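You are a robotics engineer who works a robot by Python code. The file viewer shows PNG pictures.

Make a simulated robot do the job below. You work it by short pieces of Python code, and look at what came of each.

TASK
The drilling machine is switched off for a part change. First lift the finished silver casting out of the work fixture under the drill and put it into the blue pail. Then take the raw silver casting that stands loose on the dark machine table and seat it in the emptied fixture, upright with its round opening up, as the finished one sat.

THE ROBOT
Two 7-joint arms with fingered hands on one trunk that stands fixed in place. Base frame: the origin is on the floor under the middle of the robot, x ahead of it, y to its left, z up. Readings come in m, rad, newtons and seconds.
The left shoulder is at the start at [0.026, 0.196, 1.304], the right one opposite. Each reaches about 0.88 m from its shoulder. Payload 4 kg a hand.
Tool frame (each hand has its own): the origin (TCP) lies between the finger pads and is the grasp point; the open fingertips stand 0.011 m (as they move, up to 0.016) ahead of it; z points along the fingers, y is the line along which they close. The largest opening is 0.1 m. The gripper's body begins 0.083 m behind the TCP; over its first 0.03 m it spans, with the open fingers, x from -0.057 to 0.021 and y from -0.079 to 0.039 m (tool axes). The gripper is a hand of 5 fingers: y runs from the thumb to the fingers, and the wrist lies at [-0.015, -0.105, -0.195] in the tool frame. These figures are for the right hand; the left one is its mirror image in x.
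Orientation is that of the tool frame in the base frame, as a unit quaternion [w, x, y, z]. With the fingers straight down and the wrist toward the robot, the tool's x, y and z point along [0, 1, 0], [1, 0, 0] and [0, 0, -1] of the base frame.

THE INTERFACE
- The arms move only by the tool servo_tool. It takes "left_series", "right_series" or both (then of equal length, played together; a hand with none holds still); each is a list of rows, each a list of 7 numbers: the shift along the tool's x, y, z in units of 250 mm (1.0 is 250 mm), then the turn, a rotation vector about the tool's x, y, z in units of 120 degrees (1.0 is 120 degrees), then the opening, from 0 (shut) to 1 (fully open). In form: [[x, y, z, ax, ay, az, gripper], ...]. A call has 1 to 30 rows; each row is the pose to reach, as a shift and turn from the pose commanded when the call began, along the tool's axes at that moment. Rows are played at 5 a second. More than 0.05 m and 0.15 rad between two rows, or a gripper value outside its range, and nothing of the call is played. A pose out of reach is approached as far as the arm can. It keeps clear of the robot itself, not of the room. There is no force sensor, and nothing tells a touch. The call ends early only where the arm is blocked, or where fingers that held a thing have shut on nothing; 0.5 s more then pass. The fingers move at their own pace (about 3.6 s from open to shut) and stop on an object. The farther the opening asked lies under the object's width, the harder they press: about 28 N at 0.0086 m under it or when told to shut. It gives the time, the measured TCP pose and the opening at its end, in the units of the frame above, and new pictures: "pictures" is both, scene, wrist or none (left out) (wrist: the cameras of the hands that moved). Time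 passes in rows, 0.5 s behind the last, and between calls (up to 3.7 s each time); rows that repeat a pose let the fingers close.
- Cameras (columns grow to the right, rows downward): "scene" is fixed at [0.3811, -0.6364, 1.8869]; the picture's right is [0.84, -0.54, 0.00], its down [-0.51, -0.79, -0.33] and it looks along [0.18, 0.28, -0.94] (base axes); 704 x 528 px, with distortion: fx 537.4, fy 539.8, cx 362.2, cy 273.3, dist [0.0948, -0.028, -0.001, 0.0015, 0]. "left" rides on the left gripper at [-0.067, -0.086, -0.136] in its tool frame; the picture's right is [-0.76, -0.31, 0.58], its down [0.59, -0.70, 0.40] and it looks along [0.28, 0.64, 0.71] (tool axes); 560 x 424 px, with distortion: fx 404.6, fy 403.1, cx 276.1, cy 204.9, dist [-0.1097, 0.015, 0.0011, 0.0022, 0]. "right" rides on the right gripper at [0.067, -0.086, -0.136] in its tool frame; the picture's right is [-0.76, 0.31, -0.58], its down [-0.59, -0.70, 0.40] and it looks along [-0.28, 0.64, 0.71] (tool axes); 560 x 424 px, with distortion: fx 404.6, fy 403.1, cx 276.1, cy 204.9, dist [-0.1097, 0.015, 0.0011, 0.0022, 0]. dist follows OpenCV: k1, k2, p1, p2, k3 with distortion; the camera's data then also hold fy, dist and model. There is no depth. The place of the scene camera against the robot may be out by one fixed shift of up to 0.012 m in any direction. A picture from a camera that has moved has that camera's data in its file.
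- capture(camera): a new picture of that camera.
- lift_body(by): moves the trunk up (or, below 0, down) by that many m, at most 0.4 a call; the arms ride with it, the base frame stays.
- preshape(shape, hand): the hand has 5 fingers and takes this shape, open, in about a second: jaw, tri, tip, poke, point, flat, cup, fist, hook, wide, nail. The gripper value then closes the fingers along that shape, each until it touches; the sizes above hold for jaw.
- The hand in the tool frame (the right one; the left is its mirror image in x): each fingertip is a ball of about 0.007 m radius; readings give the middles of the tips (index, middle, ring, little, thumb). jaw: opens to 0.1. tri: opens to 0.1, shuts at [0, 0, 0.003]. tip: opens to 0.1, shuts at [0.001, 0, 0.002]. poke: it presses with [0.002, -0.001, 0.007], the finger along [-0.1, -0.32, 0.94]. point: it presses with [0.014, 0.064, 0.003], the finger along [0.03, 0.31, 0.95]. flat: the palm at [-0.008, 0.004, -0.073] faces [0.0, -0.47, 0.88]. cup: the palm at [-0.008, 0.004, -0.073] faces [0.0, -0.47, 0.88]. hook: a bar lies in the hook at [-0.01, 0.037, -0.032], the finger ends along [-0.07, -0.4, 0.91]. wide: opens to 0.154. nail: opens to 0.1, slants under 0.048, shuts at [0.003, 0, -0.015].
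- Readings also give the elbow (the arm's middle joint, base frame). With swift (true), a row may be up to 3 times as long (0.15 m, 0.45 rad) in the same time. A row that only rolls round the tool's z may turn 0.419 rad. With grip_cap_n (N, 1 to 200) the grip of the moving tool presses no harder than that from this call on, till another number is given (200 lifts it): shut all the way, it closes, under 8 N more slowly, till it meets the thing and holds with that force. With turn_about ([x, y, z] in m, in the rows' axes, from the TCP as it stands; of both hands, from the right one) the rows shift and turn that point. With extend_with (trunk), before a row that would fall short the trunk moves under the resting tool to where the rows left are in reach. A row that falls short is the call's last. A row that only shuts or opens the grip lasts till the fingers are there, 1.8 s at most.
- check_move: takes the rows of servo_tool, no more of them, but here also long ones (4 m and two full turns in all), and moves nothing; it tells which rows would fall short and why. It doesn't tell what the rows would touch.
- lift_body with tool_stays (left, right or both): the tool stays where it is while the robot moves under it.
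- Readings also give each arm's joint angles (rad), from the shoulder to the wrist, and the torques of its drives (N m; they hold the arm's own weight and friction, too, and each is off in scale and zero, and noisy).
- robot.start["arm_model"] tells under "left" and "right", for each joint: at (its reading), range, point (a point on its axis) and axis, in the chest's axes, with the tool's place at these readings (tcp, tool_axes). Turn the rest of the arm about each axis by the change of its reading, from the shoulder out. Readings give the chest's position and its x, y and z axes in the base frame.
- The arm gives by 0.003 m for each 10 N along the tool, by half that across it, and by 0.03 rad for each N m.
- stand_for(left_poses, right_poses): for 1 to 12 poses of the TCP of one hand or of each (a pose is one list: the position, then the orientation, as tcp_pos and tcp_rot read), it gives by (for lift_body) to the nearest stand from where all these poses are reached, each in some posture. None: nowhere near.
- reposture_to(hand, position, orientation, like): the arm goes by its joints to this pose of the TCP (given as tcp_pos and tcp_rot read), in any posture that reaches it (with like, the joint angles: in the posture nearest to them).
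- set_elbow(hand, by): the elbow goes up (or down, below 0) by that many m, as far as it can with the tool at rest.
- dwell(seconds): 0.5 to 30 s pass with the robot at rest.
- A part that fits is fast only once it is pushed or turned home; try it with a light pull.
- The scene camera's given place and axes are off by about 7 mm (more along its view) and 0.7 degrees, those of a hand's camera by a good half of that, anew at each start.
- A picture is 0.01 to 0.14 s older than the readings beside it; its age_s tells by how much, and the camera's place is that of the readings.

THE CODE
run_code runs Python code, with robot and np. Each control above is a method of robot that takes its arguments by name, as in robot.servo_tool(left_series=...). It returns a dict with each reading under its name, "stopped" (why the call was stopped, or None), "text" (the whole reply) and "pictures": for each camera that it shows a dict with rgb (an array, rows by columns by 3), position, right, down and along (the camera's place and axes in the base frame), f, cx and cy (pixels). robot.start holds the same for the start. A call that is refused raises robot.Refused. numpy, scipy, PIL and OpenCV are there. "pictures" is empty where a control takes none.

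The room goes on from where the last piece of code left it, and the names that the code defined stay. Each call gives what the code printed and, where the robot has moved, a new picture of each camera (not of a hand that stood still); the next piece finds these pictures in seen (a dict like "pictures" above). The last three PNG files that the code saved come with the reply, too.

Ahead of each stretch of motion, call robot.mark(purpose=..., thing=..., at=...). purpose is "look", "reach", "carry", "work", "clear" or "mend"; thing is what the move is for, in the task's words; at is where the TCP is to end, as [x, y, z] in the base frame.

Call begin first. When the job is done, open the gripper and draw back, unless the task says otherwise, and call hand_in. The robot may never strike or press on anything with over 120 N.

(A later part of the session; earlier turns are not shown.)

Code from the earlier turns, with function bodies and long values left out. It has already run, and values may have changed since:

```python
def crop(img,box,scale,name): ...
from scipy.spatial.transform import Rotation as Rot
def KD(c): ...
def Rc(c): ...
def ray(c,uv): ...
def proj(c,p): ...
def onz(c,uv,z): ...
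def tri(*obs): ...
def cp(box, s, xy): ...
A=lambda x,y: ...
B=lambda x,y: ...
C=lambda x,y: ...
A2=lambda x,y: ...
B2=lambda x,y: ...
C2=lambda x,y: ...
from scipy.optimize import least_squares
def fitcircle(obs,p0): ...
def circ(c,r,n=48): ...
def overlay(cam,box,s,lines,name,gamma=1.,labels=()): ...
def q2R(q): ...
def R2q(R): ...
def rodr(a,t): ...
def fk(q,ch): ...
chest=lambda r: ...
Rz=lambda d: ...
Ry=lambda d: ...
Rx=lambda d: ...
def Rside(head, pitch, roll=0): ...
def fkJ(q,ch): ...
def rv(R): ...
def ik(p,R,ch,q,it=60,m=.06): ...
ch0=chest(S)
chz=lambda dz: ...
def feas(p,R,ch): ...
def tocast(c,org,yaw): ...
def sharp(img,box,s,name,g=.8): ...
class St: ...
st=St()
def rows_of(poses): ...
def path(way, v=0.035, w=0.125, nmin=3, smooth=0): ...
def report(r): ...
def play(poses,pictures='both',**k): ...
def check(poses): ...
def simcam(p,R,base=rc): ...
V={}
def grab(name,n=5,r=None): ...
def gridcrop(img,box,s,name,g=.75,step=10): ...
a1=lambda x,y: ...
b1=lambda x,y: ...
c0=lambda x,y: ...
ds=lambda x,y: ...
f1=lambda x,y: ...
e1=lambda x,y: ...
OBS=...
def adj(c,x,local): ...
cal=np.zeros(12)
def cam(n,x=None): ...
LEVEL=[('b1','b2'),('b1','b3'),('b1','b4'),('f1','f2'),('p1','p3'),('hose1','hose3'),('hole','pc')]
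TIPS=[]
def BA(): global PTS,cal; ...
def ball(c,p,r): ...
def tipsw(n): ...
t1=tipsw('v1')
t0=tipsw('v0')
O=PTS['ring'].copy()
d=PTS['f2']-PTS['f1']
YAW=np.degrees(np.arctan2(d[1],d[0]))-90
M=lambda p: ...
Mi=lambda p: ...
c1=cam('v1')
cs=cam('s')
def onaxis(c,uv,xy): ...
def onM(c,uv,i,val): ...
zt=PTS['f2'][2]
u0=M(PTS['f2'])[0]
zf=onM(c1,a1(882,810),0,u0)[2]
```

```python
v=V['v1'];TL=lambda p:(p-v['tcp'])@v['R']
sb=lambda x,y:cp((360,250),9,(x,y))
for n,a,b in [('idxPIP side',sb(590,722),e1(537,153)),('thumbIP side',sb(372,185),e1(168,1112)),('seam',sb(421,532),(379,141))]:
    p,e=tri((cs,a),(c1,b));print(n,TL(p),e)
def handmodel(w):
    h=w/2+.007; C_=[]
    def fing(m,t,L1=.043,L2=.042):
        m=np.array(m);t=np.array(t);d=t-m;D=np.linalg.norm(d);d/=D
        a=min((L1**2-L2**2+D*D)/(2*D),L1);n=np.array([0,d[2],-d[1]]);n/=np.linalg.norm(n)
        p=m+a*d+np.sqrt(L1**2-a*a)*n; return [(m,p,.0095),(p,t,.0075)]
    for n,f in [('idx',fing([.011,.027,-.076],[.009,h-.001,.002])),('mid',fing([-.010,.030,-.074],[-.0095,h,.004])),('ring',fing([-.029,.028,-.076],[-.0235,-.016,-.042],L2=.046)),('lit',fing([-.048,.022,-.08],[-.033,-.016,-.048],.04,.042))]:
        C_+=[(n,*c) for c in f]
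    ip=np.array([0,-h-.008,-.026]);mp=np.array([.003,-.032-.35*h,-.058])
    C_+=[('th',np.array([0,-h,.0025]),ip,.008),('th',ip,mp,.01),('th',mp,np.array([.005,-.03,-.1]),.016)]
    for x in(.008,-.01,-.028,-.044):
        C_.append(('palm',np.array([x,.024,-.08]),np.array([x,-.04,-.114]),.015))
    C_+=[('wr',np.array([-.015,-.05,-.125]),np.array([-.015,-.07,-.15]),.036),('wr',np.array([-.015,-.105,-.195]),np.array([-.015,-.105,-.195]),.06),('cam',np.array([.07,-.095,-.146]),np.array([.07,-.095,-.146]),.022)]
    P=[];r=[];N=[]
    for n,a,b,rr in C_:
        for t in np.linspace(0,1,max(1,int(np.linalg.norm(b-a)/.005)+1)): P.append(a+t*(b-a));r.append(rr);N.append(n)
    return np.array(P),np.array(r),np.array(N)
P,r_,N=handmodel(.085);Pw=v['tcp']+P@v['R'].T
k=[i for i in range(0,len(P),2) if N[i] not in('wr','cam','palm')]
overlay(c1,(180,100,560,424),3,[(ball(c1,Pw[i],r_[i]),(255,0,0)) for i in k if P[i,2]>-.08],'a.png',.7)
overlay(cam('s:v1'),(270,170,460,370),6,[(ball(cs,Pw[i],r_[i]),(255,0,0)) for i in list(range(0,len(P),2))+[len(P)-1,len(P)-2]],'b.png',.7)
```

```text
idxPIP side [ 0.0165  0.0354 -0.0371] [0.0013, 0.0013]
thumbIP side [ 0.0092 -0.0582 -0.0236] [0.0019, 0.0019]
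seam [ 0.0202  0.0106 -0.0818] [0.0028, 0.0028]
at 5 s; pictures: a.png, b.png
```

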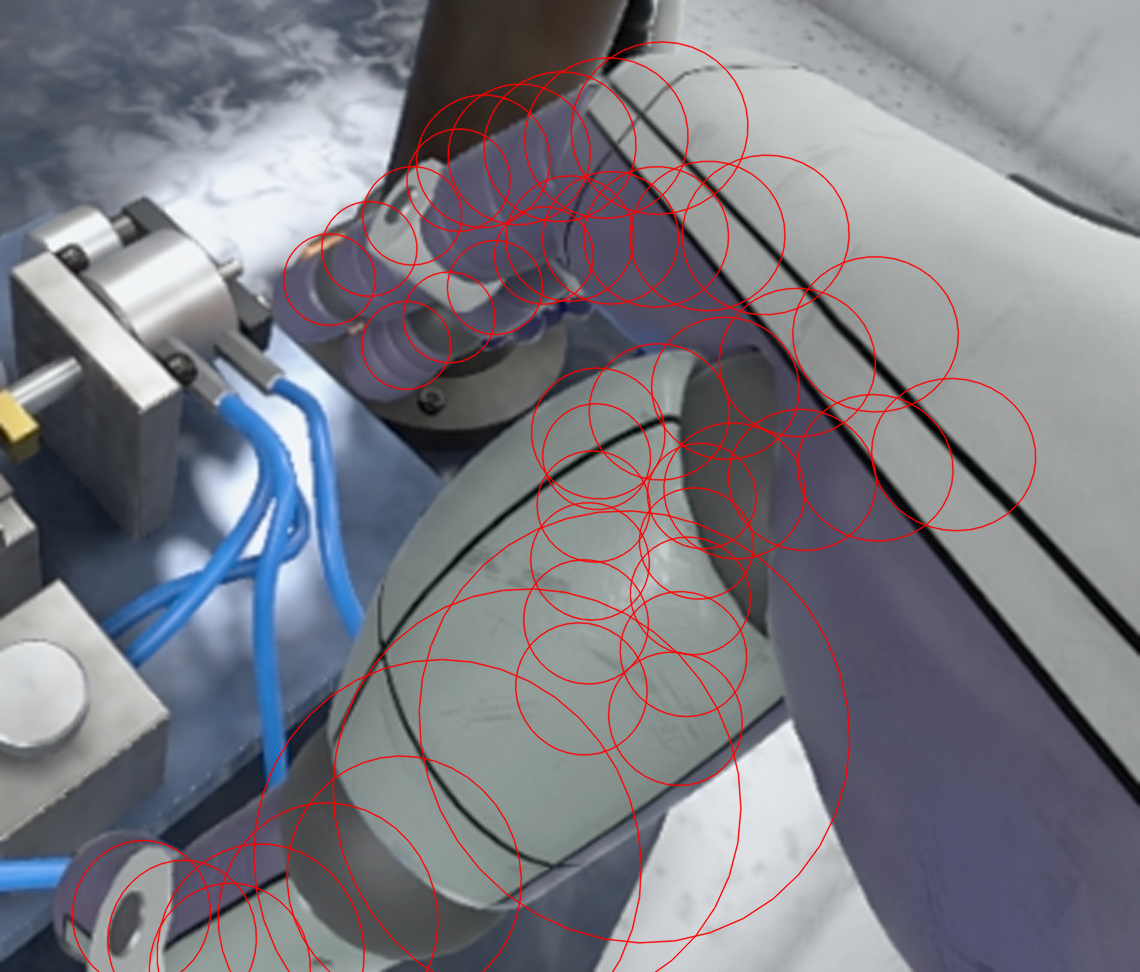

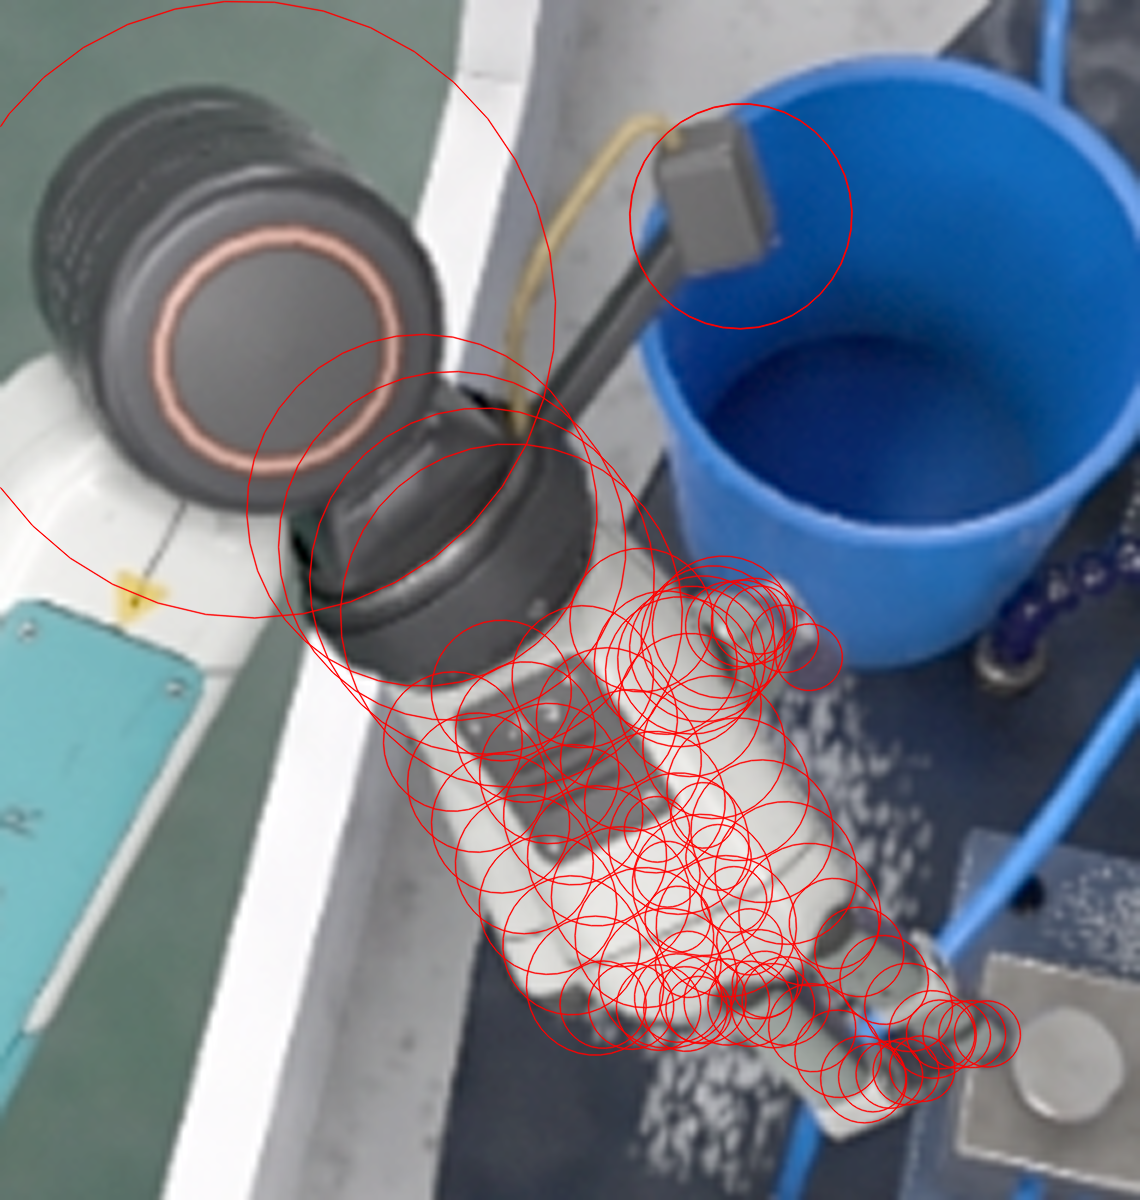

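```python
c0_=cam('v0')
pail,e=fitcircle([(cs,[A2(184,875),A2(360,716),A2(543,880),A2(370,1042),A2(235,765),A2(490,765)]),(c0_,[C2(266,270),C2(370,183),C2(558,345),C2(440,446),C2(500,236)])],[.7,-.33,.97,.08]);print(pail,e)
L=[(circ(pail[:3],pail[3]),(255,0,0)),(circ(pail[:3],pail[3]-.007),(255,0,0)),(circ([*pail[:2],.812],.068),(255,255,0)),(circ([*pail[:2],.817],.065),(0,255,0))]
overlay(cs,(360,165,490,295),8,L,'a.png',.6)
overlay(c0_,(75,55,230,220),7,L,'b.png',.6)
def sbox(P,lo,hi):
    lo=np.array(lo);hi=np.array(hi);q=np.abs(P-(lo+hi)/2)-(hi-lo)/2
    return np.linalg.norm(np.maximum(q,0),axis=1)+np.minimum(q.max(1),0)
def scyl(P,axi,c,r,lo,hi):
    o=[i for i in range(3) if i!=axi];q=np.c_[np.linalg.norm(P[:,o]-c,axis=1)-r,np.abs(P[:,axi]-(lo+hi)/2)-(hi-lo)/2]
    return np.linalg.norm(np.maximum(q,0),axis=1)+np.minimum(q.max(1),0)
def sd_cast(P): # casting frame: origin ring top
    return {'tube':scyl(P,2,[0,0],.022,-.07,0),'lug':np.minimum(sbox(P,[-.041,-.015,-.055],[-.018,.006,-.006]),scyl(P,2,[-.033,-.0044],.006,-.01,-.001)),
    'small':scyl(P,1,[.003,-.026],.009,0,.036),'big':scyl(P,1,[0,-.05],.014,-.047,0),'boss':scyl(P,0,[-.004,-.029],.007,0,.038),'lever':sbox(P,[.02,-.018,-.04],[.043,-.012,-.028]),'base':sbox(P,[-.026,-.025,-.093],[.026,.025,-.069])}
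def sd_env(Pw):
    P=(Pw-[O[0],O[1],0])@Rz(YAW)
    return {'bit':scyl(P,2,[0,0],.002,1.119,1.15),'chuck':np.minimum.reduce([scyl(P,2,[0,0],.015,1.143,1.2),scyl(P,2,[0,0],.021,1.185,1.3),scyl(P,2,[0,0],.033,1.26,1.35),scyl(P,2,[0,0],.047,1.31,1.6)]),
    'hdrill':np.minimum(scyl(P,1,[.009,1.027],.003,.057,.1),scyl(P,1,[.009,1.027],.02,.09,.3)),'post':sbox(P,[.045,-.01,.9],[.08,.026,1.037]),
    'blk':sbox(P,[-.111,-.03,.9],[-.056,.03,.976]),'clamp':sbox(P,[-.035,-.135,.9],[.04,-.042,.992]),'fixt':sbox(P,[-.034,-.037,.9],[.034,.039,.983])}
def clear(p,R,w,cast=None,env=True):
    P,r,N=handmodel(w);Pw=p+P@R.T;D=sd_env(Pw) if env else {}
    if cast is not None: D.update(sd_cast((Pw-cast[0])@cast[1]))
    return {k:(round(float((d-r).min()*1000),1),str(N[(d-r).argmin()])) for k,d in D.items()}
def near(D,t=25): return {k:v for k,v in D.items() if v[0]<t}
CF=(O,Rz(YAW))
for h in (0,5,10):
  for pt in (50,55,60):
    p=O+[0,0,-.009];R=Rside(h,pt)
    print(h,pt,near(clear(p,R,.044,CF),15),'lifted',near(clear(p+[0,0,.024],R,.044)))
```

```text
[ 0.7025 -0.3303  0.9756  0.0843] 0.002133810101332692
0 50 {'tube': (-1.0, 'th'), 'lug': (5.2, 'th'), 'small': (10.1, 'th'), 'big': (14.7, 'mid'), 'boss': (8.0, 'mid'), 'lever': (4.2, 'mid')} lifted {'chuck': (20.7, 'palm')}
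0 55 {'tube': (-1.0, 'th'), 'lug': (5.7, 'th'), 'small': (10.1, 'th'), 'big': (14.9, 'mid'), 'boss': (8.7, 'mid'), 'lever': (5.0, 'mid')} lifted {'chuck': (14.7, 'palm')}
0 60 {'chuck': (12.4, 'palm'), 'tube': (-1.0, 'th'), 'lug': (6.3, 'th'), 'small': (10.1, 'th'), 'boss': (9.4, 'mid'), 'lever': (5.8, 'mid')} lifted {'bit': (21.1, 'palm'), 'chuck': (8.1, 'palm')}
5 50 {'tube': (-1.0, 'th'), 'lug': (2.9, 'th'), 'small': (11.6, 'th'), 'boss': (6.6, 'mid'), 'lever': (3.2, 'mid')} lifted {'chuck': (20.7, 'palm')}
5 55 {'post': (14.7, 'idx'), 'tube': (-1.0, 'th'), 'lug': (3.5, 'th'), 'small': (11.6, 'th'), 'boss': (7.4, 'mid'), 'lever': (3.9, 'mid')} lifted {'chuck': (14.7, 'palm')}
5 60 {'chuck': (12.4, 'palm'), 'post': (14.1, 'idx'), 'tube': (-1.0, 'th'), 'lug': (4.1, 'th'), 'small': (11.7, 'th'), 'boss': (8.1, 'mid'), 'lever': (4.6, 'mid')} lifted {'bit': (21.1, 'palm'), 'chuck': (8.1, 'palm')}
10 50 {'post': (14.5, 'idx'), 'tube': (-1.0, 'th'), 'lug': (0.5, 'th'), 'small': (13.0, 'th'), 'boss': (5.1, 'mid'), 'lever': (2.6, 'mid')} lifted {'chuck': (20.7, 'palm')}
10 55 {'post': (13.9, 'idx'), 'tube': (-1.0, 'th'), 'lug': (1.2, 'th'), 'small': (13.0, 'th'), 'boss': (5.9, 'mid'), 'lever': (3.2, 'mid')} lifted {'chuck': (14.7, 'palm')}
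10 60 {'chuck': (12.4, 'palm'), 'post': (13.4, 'idx'), 'tube': (-1.0, 'th'), 'lug': (1.9, 'th'), 'small': (13.0, 'th'), 'boss': (6.7, 'mid'), 'lever': (3.9, 'mid')} lifted {'bit': (21.1, 'palm'), 'chuck': (8.1, 'palm')}
at 5 s; pictures: a.png, b.png
```

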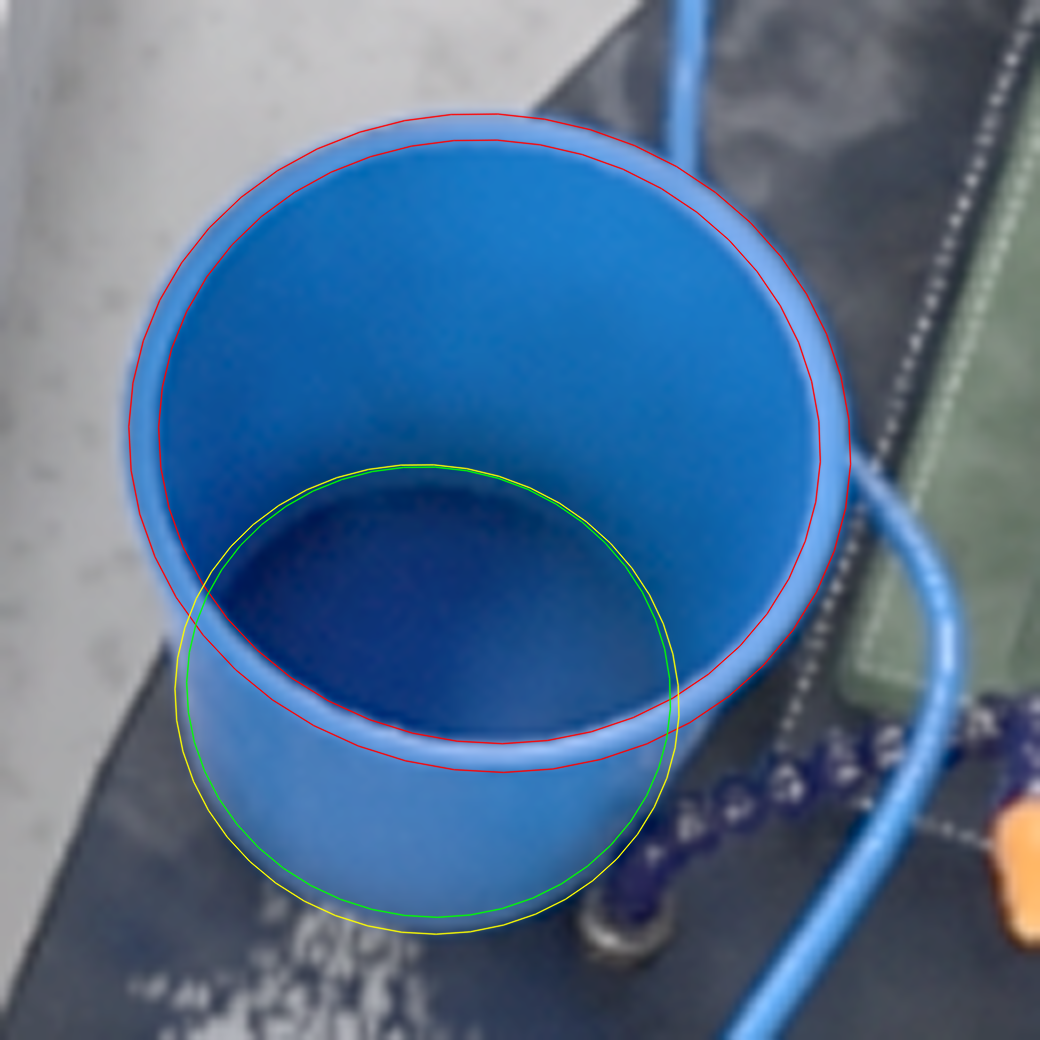

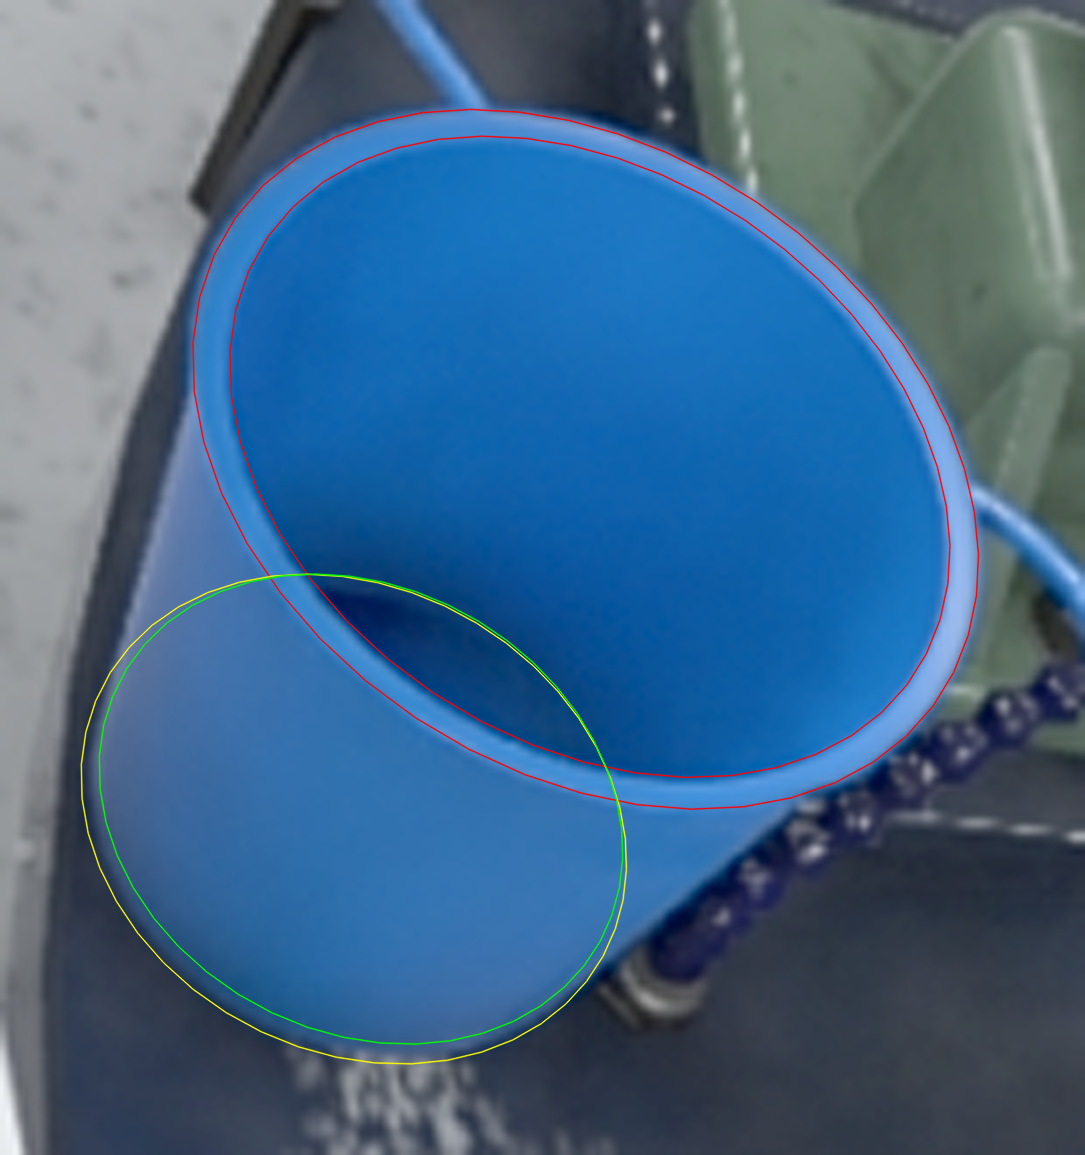

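```python
from scipy.optimize import minimize
def castpts():
    P=[]
    for sx in(-1,1):
        for sy in(-1,1): P+=[[.025*sx,.024*sy,-.093],[.025*sx,.024*sy,-.069]]
    P+=[[-.041,y,z] for y in(-.018,.006) for z in(-.006,-.055)]+[[.043,-.016,-.028],[.043,-.016,-.04],[.038,-.004,-.022],[.038,-.004,-.036]]
    for a in np.linspace(0,6.28,8): P+=[[.014*np.cos(a),-.047,-.05+.014*np.sin(a)],[.003+.009*np.cos(a),.036,-.026+.009*np.sin(a)]]
    return np.array(P)
CP=castpts()
def sd_pail(P):
    r=np.linalg.norm(P[:,:2]-pail[:2],axis=1);z=P[:,2]
    wall=.061+(z-.814)*(.077-.061)/(.976-.814)
    return np.where(z<.976,wall-r,np.hypot(np.maximum(.077-r,0),z-.976))
Rg=Rside(0,55);pg=O+np.array([-.0015,0,-.010])
inh=(Rg.T@(O-pg),Rg.T@Rz(YAW))
def pailpose(x,h,pt,gap=0):
    R=Rside(h,pt,x[2]*1000);Q=(CP@inh[1].T+inh[0])@R.T
    p=np.r_[pail[:2]+x[:2],.814+gap-Q[:,2].min()];return p,R,Q+p
HP,Hr,HN=handmodel(.062)
def cl(x,h,pt):
    p,R,Q=pailpose(x,h,pt);return min((sd_pail(p+HP@R.T)-Hr).min(),sd_pail(Q).min())
for pt in(55,60,65,70,75,80):
    s=minimize(lambda x:-cl([*x,0],20,pt),[.015,.005],method='Nelder-Mead');p,R,Q=pailpose([*s.x,0],20,pt)
    print(pt,s.x,-s.fun,p,HN[(sd_pail(p+HP@R.T)-Hr).argmin()],[(h,round(feas(p,Rside(h,pt),ch0)[1],3)) for h in(0,20,40,60)])
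ap=path([([.625,-.603,1.085],Rside(-2,56),.72),(pg+[-.014,0,.022],Rg,.7)],v=.028)
for p,R,g in ap: print(p,near(clear(p,R,g*.1,CF),30))
for t in np.linspace(1,0,5): print(t,near(clear(pg+t*np.array([-.014,0,.022]),Rg,.07,CF),20))
check(ap+[(pg,Rg,.7)])
```

```text
55 [ 0.0392 -0.0003] -0.013372648708997303 [ 0.7417 -0.3306  0.897 ] wr [(0, np.float64(0.645)), (20, np.float64(0.623)), (40, np.float64(0.624)), (60, np.float64(0.646))]
60 [ 0.0336 -0.0024] -0.007458465281878711 [ 0.7361 -0.3327  0.8998] palm [(0, np.float64(0.648)), (20, np.float64(0.625)), (40, np.float64(0.622)), (60, np.float64(0.64))]
65 [0.0324 0.0088] 0.00030314337435657923 [ 0.7349 -0.3215  0.902 ] palm [(0, np.float64(0.656)), (20, np.float64(0.63)), (40, np.float64(0.622)), (60, np.float64(0.635))]
70 [0.026  0.0087] 0.007519320415495946 [ 0.7285 -0.3216  0.9035] palm [(0, np.float64(0.661)), (20, np.float64(0.634)), (40, np.float64(0.622)), (60, np.float64(0.629))]
75 [0.0191 0.0077] 0.012798425445310423 [ 0.7216 -0.3227  0.9044] th [(0, np.float64(0.667)), (20, np.float64(0.638)), (40, np.float64(0.623)), (60, np.float64(0.625))]
80 [0.0138 0.0054] 0.013357495359836111 [ 0.7163 -0.3249  0.9045] idx [(0, np.float64(0.676)), (20, np.float64(0.646)), (40, np.float64(0.627)), (60, np.float64(0.624))]
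[ 0.5531 -0.5128  1.1515] {}
[ 0.5598 -0.5276  1.1443] {}
[ 0.5713 -0.5477  1.1329] {}
[ 0.5842 -0.5654  1.1209] {}
[ 0.5982 -0.5808  1.1083] {}
[ 0.6131 -0.5941  1.0953] {}
[ 0.6287 -0.6053  1.0819] {'tube': (28.5, 'mid'), 'lug': (27.7, 'th')}
[ 0.6407 -0.6111  1.0723] {'tube': (20.2, 'mid'), 'lug': (16.2, 'th')}
[ 0.647  -0.6136  1.0674] {'chuck': (29.5, 'palm'), 'tube': (16.4, 'th'), 'lug': (12.9, 'th')}
1.0 {'tube': (16.4, 'th'), 'lug': (12.9, 'th')}
0.75 {'tube': (13.8, 'th'), 'lug': (11.1, 'th')}
0.5 {'tube': (12.0, 'idx'), 'lug': (11.2, 'th')}
0.25 {'post': (19.9, 'idx'), 'tube': (11.7, 'idx'), 'lug': (12.2, 'th'), 'lever': (16.6, 'mid')}
0.0 {'post': (13.8, 'idx'), 'tube': (12.0, 'th'), 'lug': (10.1, 'ring'), 'small': (18.7, 'th'), 'big': (18.5, 'mid'), 'boss': (15.5, 'idx'), 'lever': (11.4, 'mid')}
10 every row is in reach
right fingertips at the last pose, as now bent (base frame): [[0.669, -0.661, 1.049], [0.656, -0.663, 1.037], [0.618, -0.596, 1.066], [0.606, -0.597, 1.067], [0.663, -0.563, 1.043]]
at 5 s; pictures: scene
```

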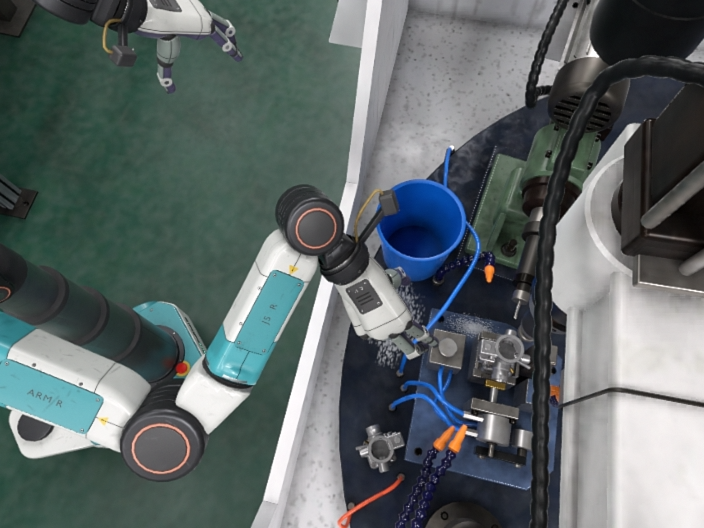

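```python
Rg=Rside(0,56)
ap=path([([.625,-.603,1.085],Rside(-2,56),.72),(pg+[-.014,0,.022],Rg,.7),(pg,Rg,.66)],v=.022)
for p,R,g in ap[-5:]: print(p,near(clear(p,R,g*.1,CF),20))
r=play(ap,pictures='none')
v=grab('v2');c2=cam('v2')
overlay(c2,(150,150,400,424),4.5,[(ball(c2,p,.007),(255,0,0)) for p in tipsw('v2')]+[(circ(O,.022),(0,255,0))]+[([PTS[k]],(255,255,0)) for k in PTS],'a.png',.75)
overlay(cam('s:v2'),(430,250,580,410),7,[(ball(cs,p,.007),(255,0,0)) for p in tipsw('v2')],'b.png',.75)
```

```text
[ 0.623  -0.6016  1.0867] {}
[ 0.6373 -0.6106  1.0759] {'lug': (19.3, 'th')}
[ 0.6508 -0.6136  1.0628] {'tube': (13.5, 'th'), 'lug': (11.5, 'th')}
[ 0.6579 -0.6136  1.0516] {'post': (19.8, 'idx'), 'tube': (10.2, 'idx'), 'lug': (11.7, 'th'), 'lever': (16.1, 'mid')}
[ 0.661  -0.6136  1.0454] {'post': (13.6, 'idx'), 'tube': (10.0, 'th'), 'lug': (10.4, 'ring'), 'small': (17.4, 'th'), 'big': (17.6, 'mid'), 'boss': (14.5, 'idx'), 'lever': (10.4, 'mid')}
t 7.9 stopped None tcp [ 0.6607 -0.6128  1.0448] err mm [-0.3373  0.7895 -0.5799] rot err deg [ 0.2862 -0.0791 -0.1522] w 0.0671
 q [0.897, 0.826, -0.476, 0.993, 0.271, -1.14, 1.73] tau [17.66, 8.37, 4.72, 4.89, -0.85, 0.67, 0.03] elbow [0.228, -0.4359, 1.1682] chest [0.0061, -0.0011, 1.3033]
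 tips [[0.0096, 0.0397, 0.004], [-0.0086, 0.04, 0.0045], [-0.0225, -0.0153, -0.0413], [-0.033, -0.0164, -0.0482], [0.0004, -0.0408, 0.0033]]
at 8 s; pictures: scene, right, a.png, b.png
```

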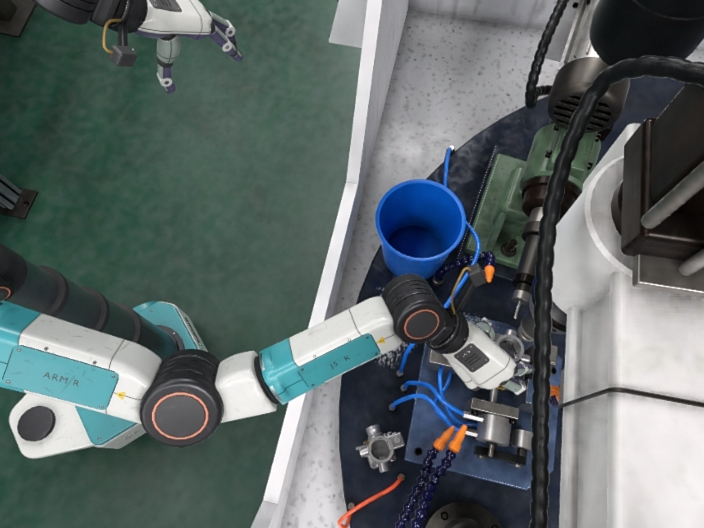

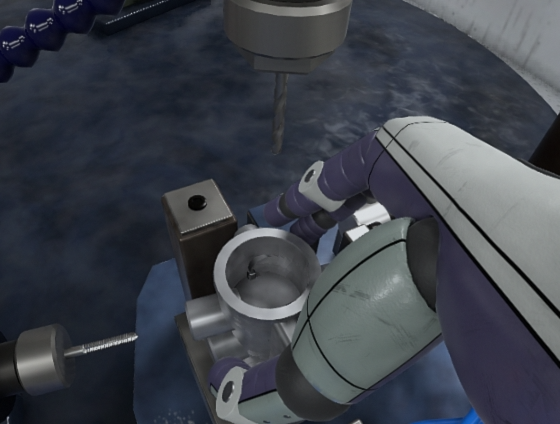

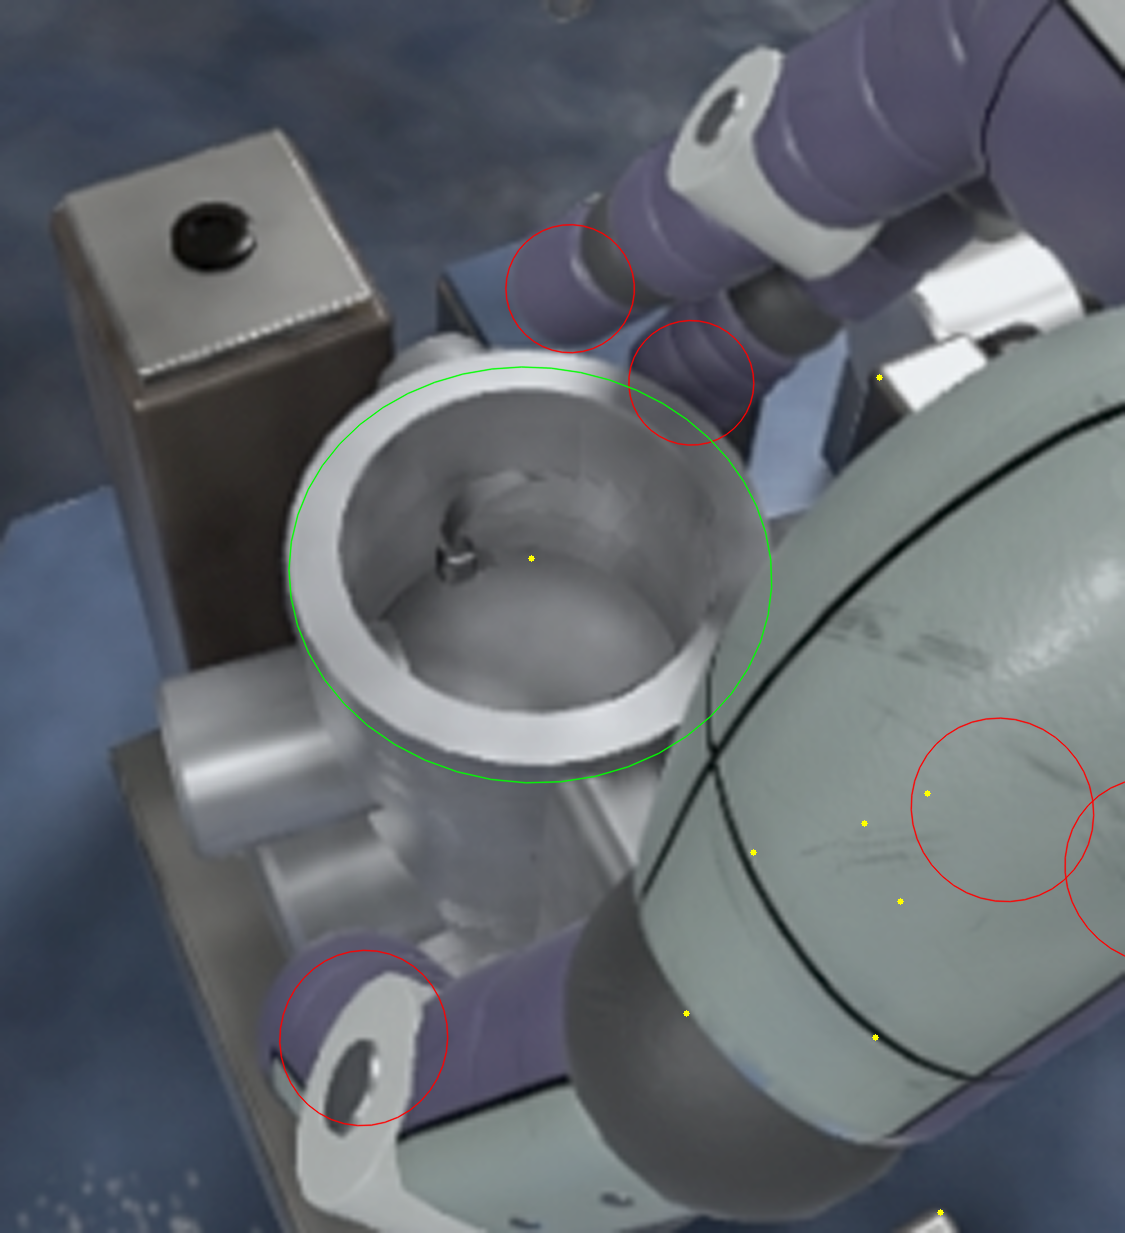

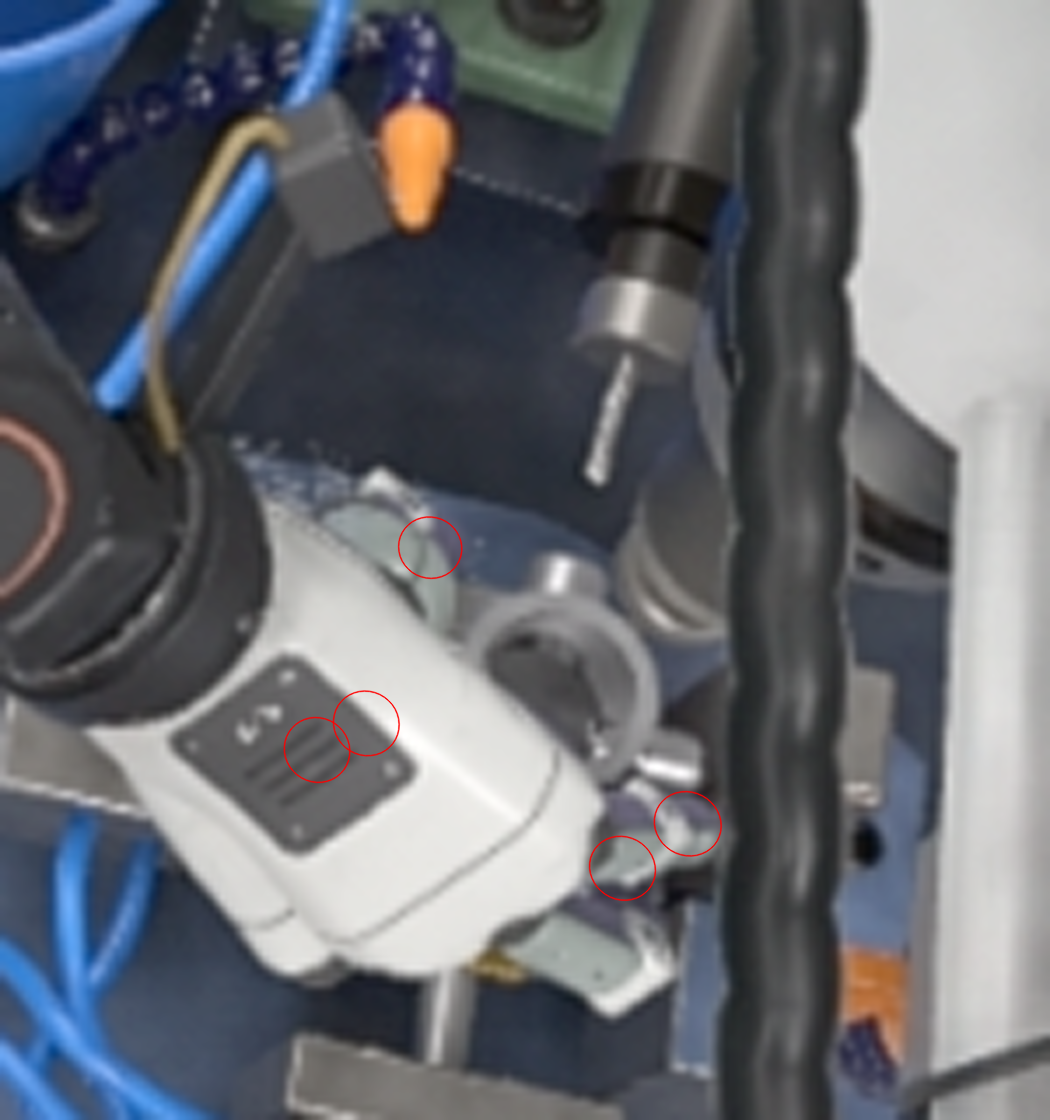

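```python
r=play([(st.p,st.R,0.)],pictures='none')
v=grab('v3');c3=cam('v3')
overlay(c3,(150,150,400,424),4.5,[(ball(c3,p,.007),(255,0,0)) for p in tipsw('v3')]+[(circ(O,.022),(0,255,0))],'a.png',.75)
gridcrop(V['v2']['right']['rgb'],(100,100,340,380),5,'b.png')
```

```text
t 11.0 stopped None tcp [ 0.6614 -0.6133  1.0464] err mm [0.3627 0.2895 1.0201] rot err deg [-0.338  -0.3319 -0.463 ] w 0.0329
 q [0.897, 0.826, -0.478, 0.997, 0.258, -1.14, 1.738] tau [14.57, 7.36, 3.92, 4.91, 0.05, 0.2, 0.01] elbow [0.228, -0.4359, 1.1682] chest [0.006, -0.0011, 1.3034]
 tips [[0.0094, 0.0297, 0.0037], [-0.0108, 0.0253, 0.0038], [-0.0232, -0.0187, -0.0483], [-0.0306, -0.0184, -0.0571], [0.0009, -0.0224, 0.0016]]
at 11 s; pictures: scene, right, a.png, b.png
```

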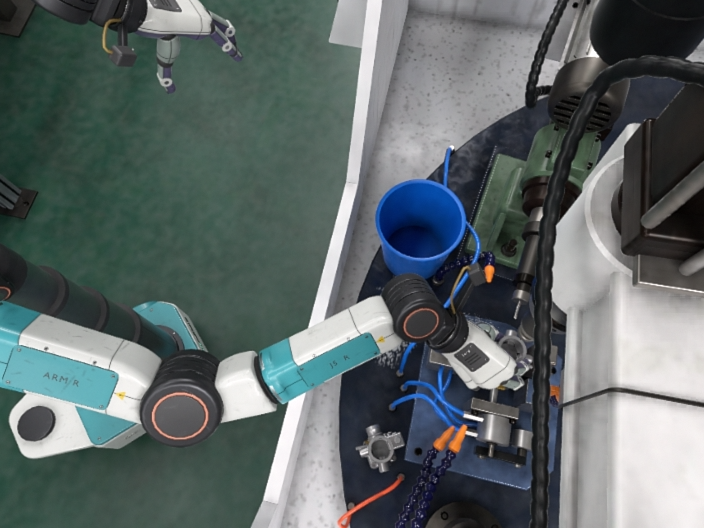

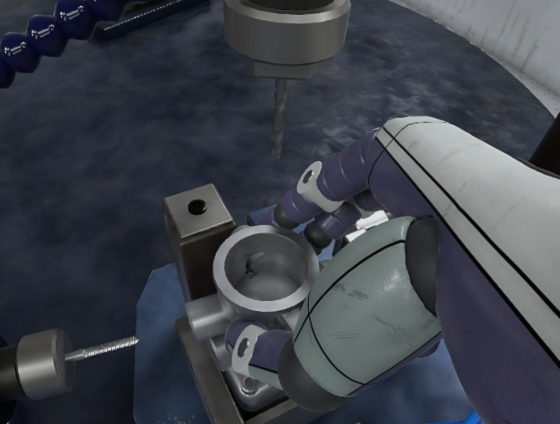

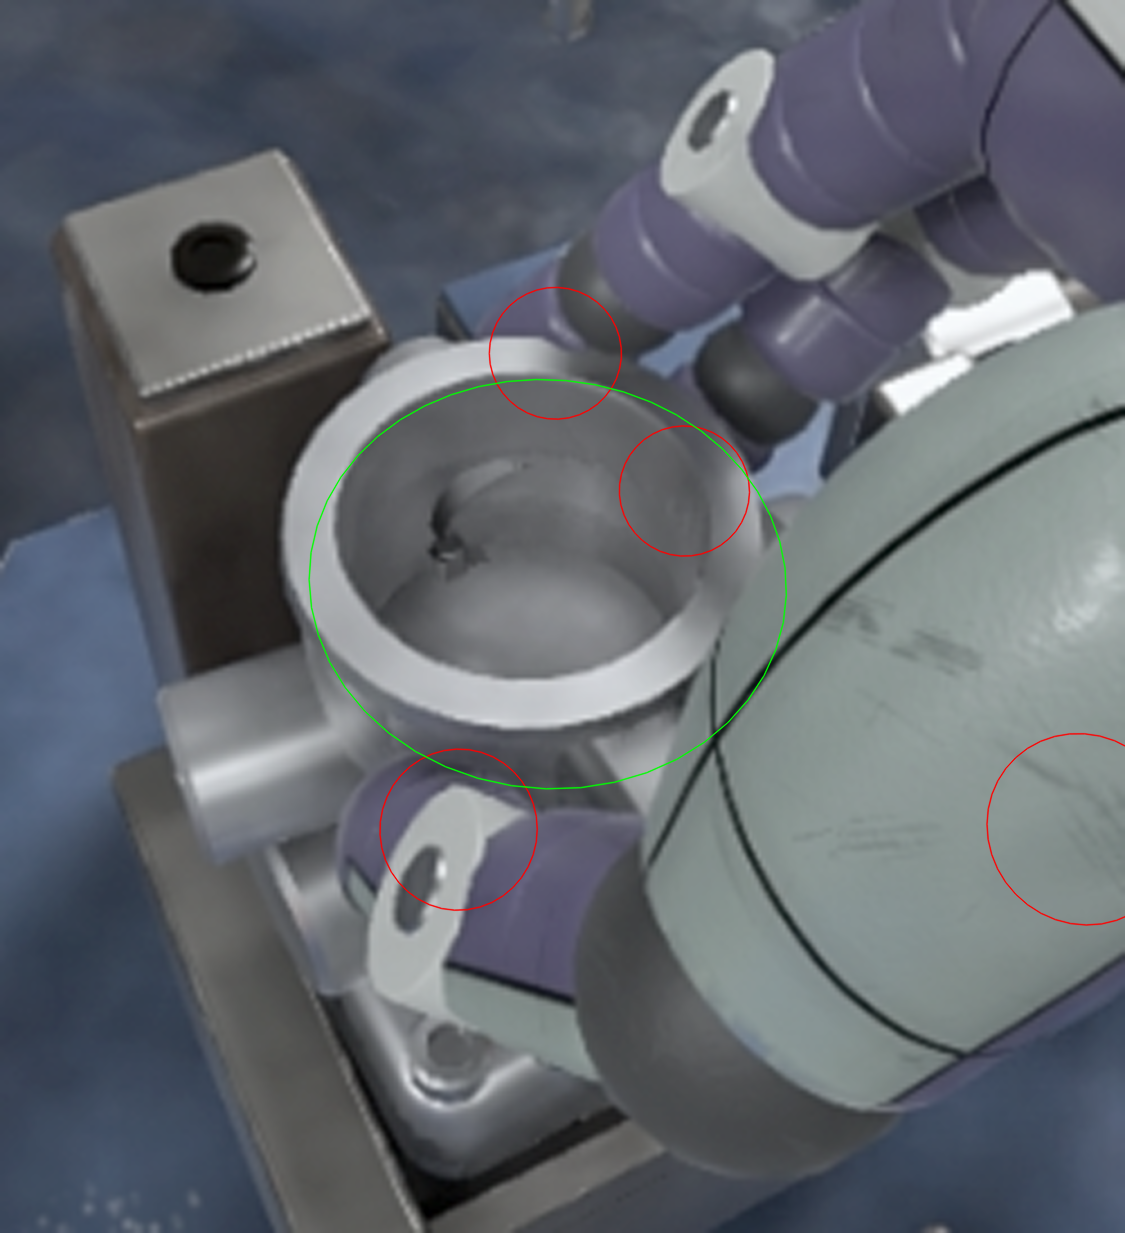

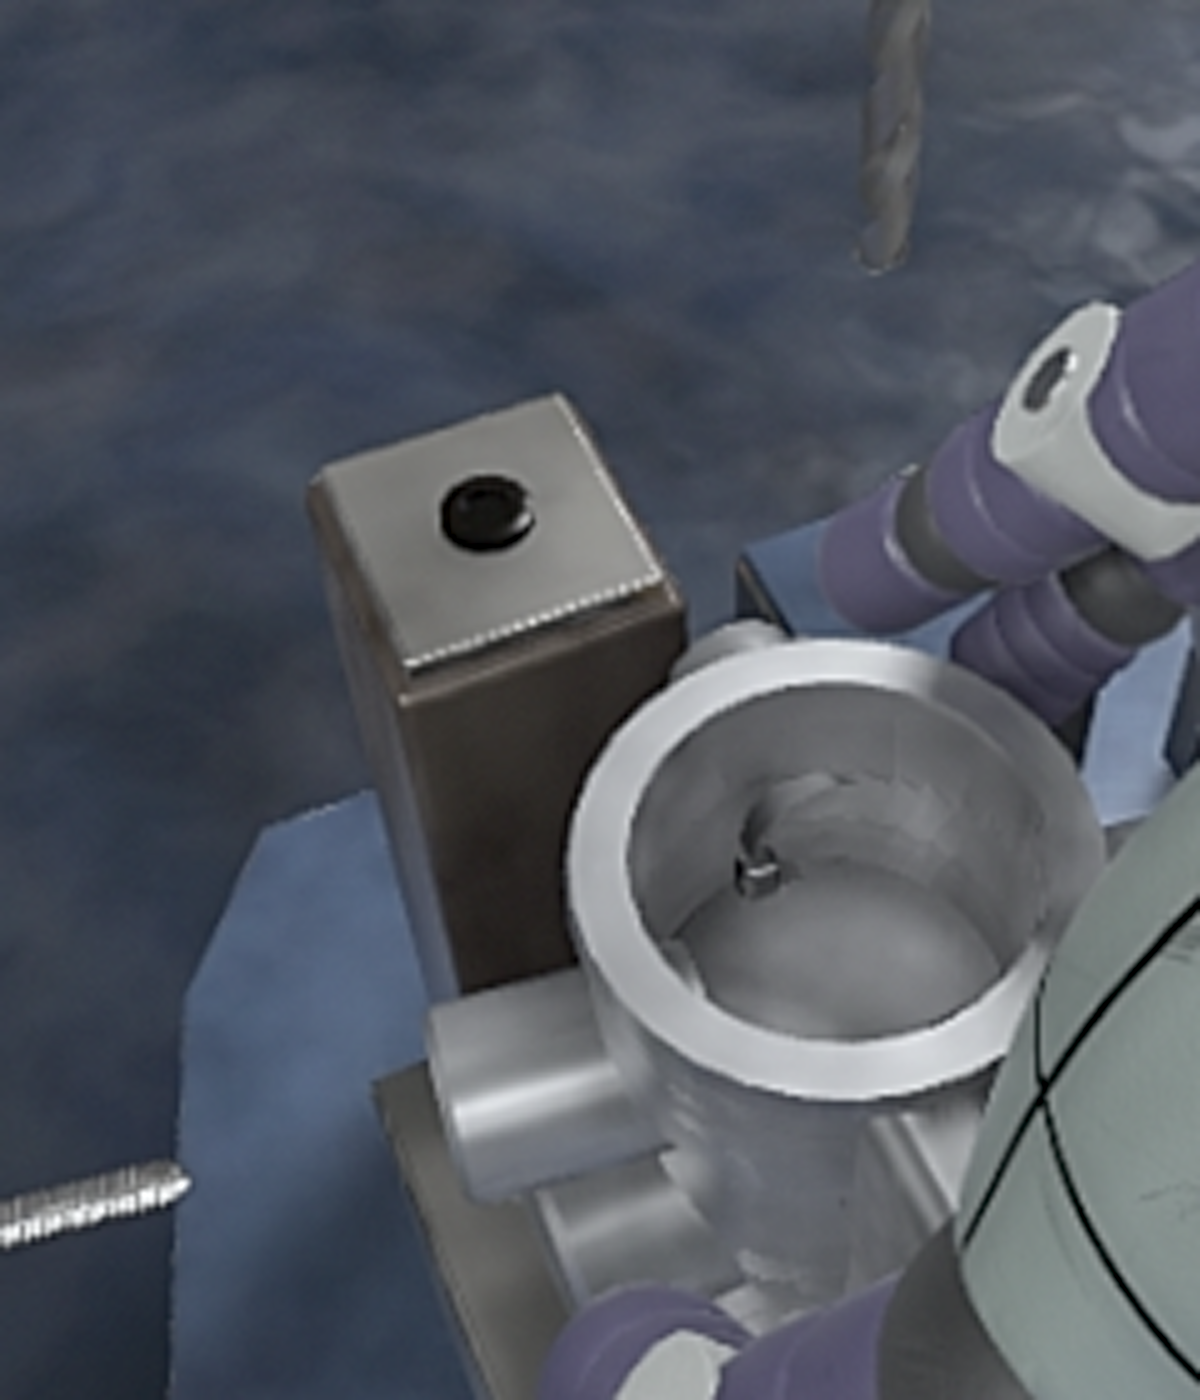

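```python
Uv=Rz(YAW)[:,0];Vv=Rz(YAW)[:,1];Z=np.array([0,0,1.])
p0=st.p.copy()
off=[(0,0,.003),(0,0,.009),(0,0,.017),(-.001,0,.025),(-.008,0,.031),(-.022,0,.035),(-.042,.002,.040),(-.062,.010,.046),(-.076,.022,.051),(-.081,.032,.054)]
ps=[(p0+a*Uv+b*Vv+c*Z,Rg,0.) for a,b,c in off]
for p,R,g in ps: print(p,near(clear(p,R,.04),25))
robot.mark(purpose='carry',thing='finished silver casting',at=[0.726,-0.322,0.904])
r=play(ps,pictures='none')
v=grab('v4');c4=cam('v4')
gridcrop(v['right']['rgb'],(0,100,340,424),4.3,'a.png')
gridcrop(v['scene']['rgb'],(420,300,570,450),9,'b.png')
```

```text
[ 0.661  -0.6136  1.0484] {'chuck': (19.2, 'palm'), 'post': (18.8, 'idx')}
[ 0.661  -0.6136  1.0544] {'chuck': (16.9, 'palm'), 'post': (22.6, 'idx')}
[ 0.661  -0.6136  1.0624] {'chuck': (15.1, 'palm')}
[ 0.6603 -0.6129  1.0704] {'chuck': (15.3, 'palm')}
[ 0.6554 -0.6079  1.0764] {'chuck': (18.6, 'palm')}
[ 0.6456 -0.598   1.0804] {'bit': (23.7, 'idx'), 'chuck': (21.4, 'idx')}
[ 0.6329 -0.5823  1.0854] {'bit': (24.9, 'idx')}
[ 0.6245 -0.5625  1.0914] {}
[ 0.6232 -0.5441  1.0964] {}
[ 0.6268 -0.5335  1.0994] {}
t 13.6 stopped None tcp [ 0.6275 -0.5348  1.0988] err mm [ 0.6998 -1.2907 -0.5799] rot err deg [ 0.134  -0.1886 -0.4383] w 0.0325
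 q [0.792, 0.908, -0.452, 1.452, 0.293, -1.477, 1.871] tau [16.45, 9.07, 7.11, 5.08, -1.11, 0.69, 0.11] elbow [0.1986, -0.4594, 1.166] chest [0.0062, -0.0013, 1.304]
 tips [[0.0076, 0.029, 0.0043], [-0.0125, 0.0248, 0.0041], [-0.0225, -0.0192, -0.055], [-0.0326, -0.0169, -0.063], [-0.0006, -0.0225, 0.0016]]
at 14 s; pictures: scene, right, a.png, b.png
```

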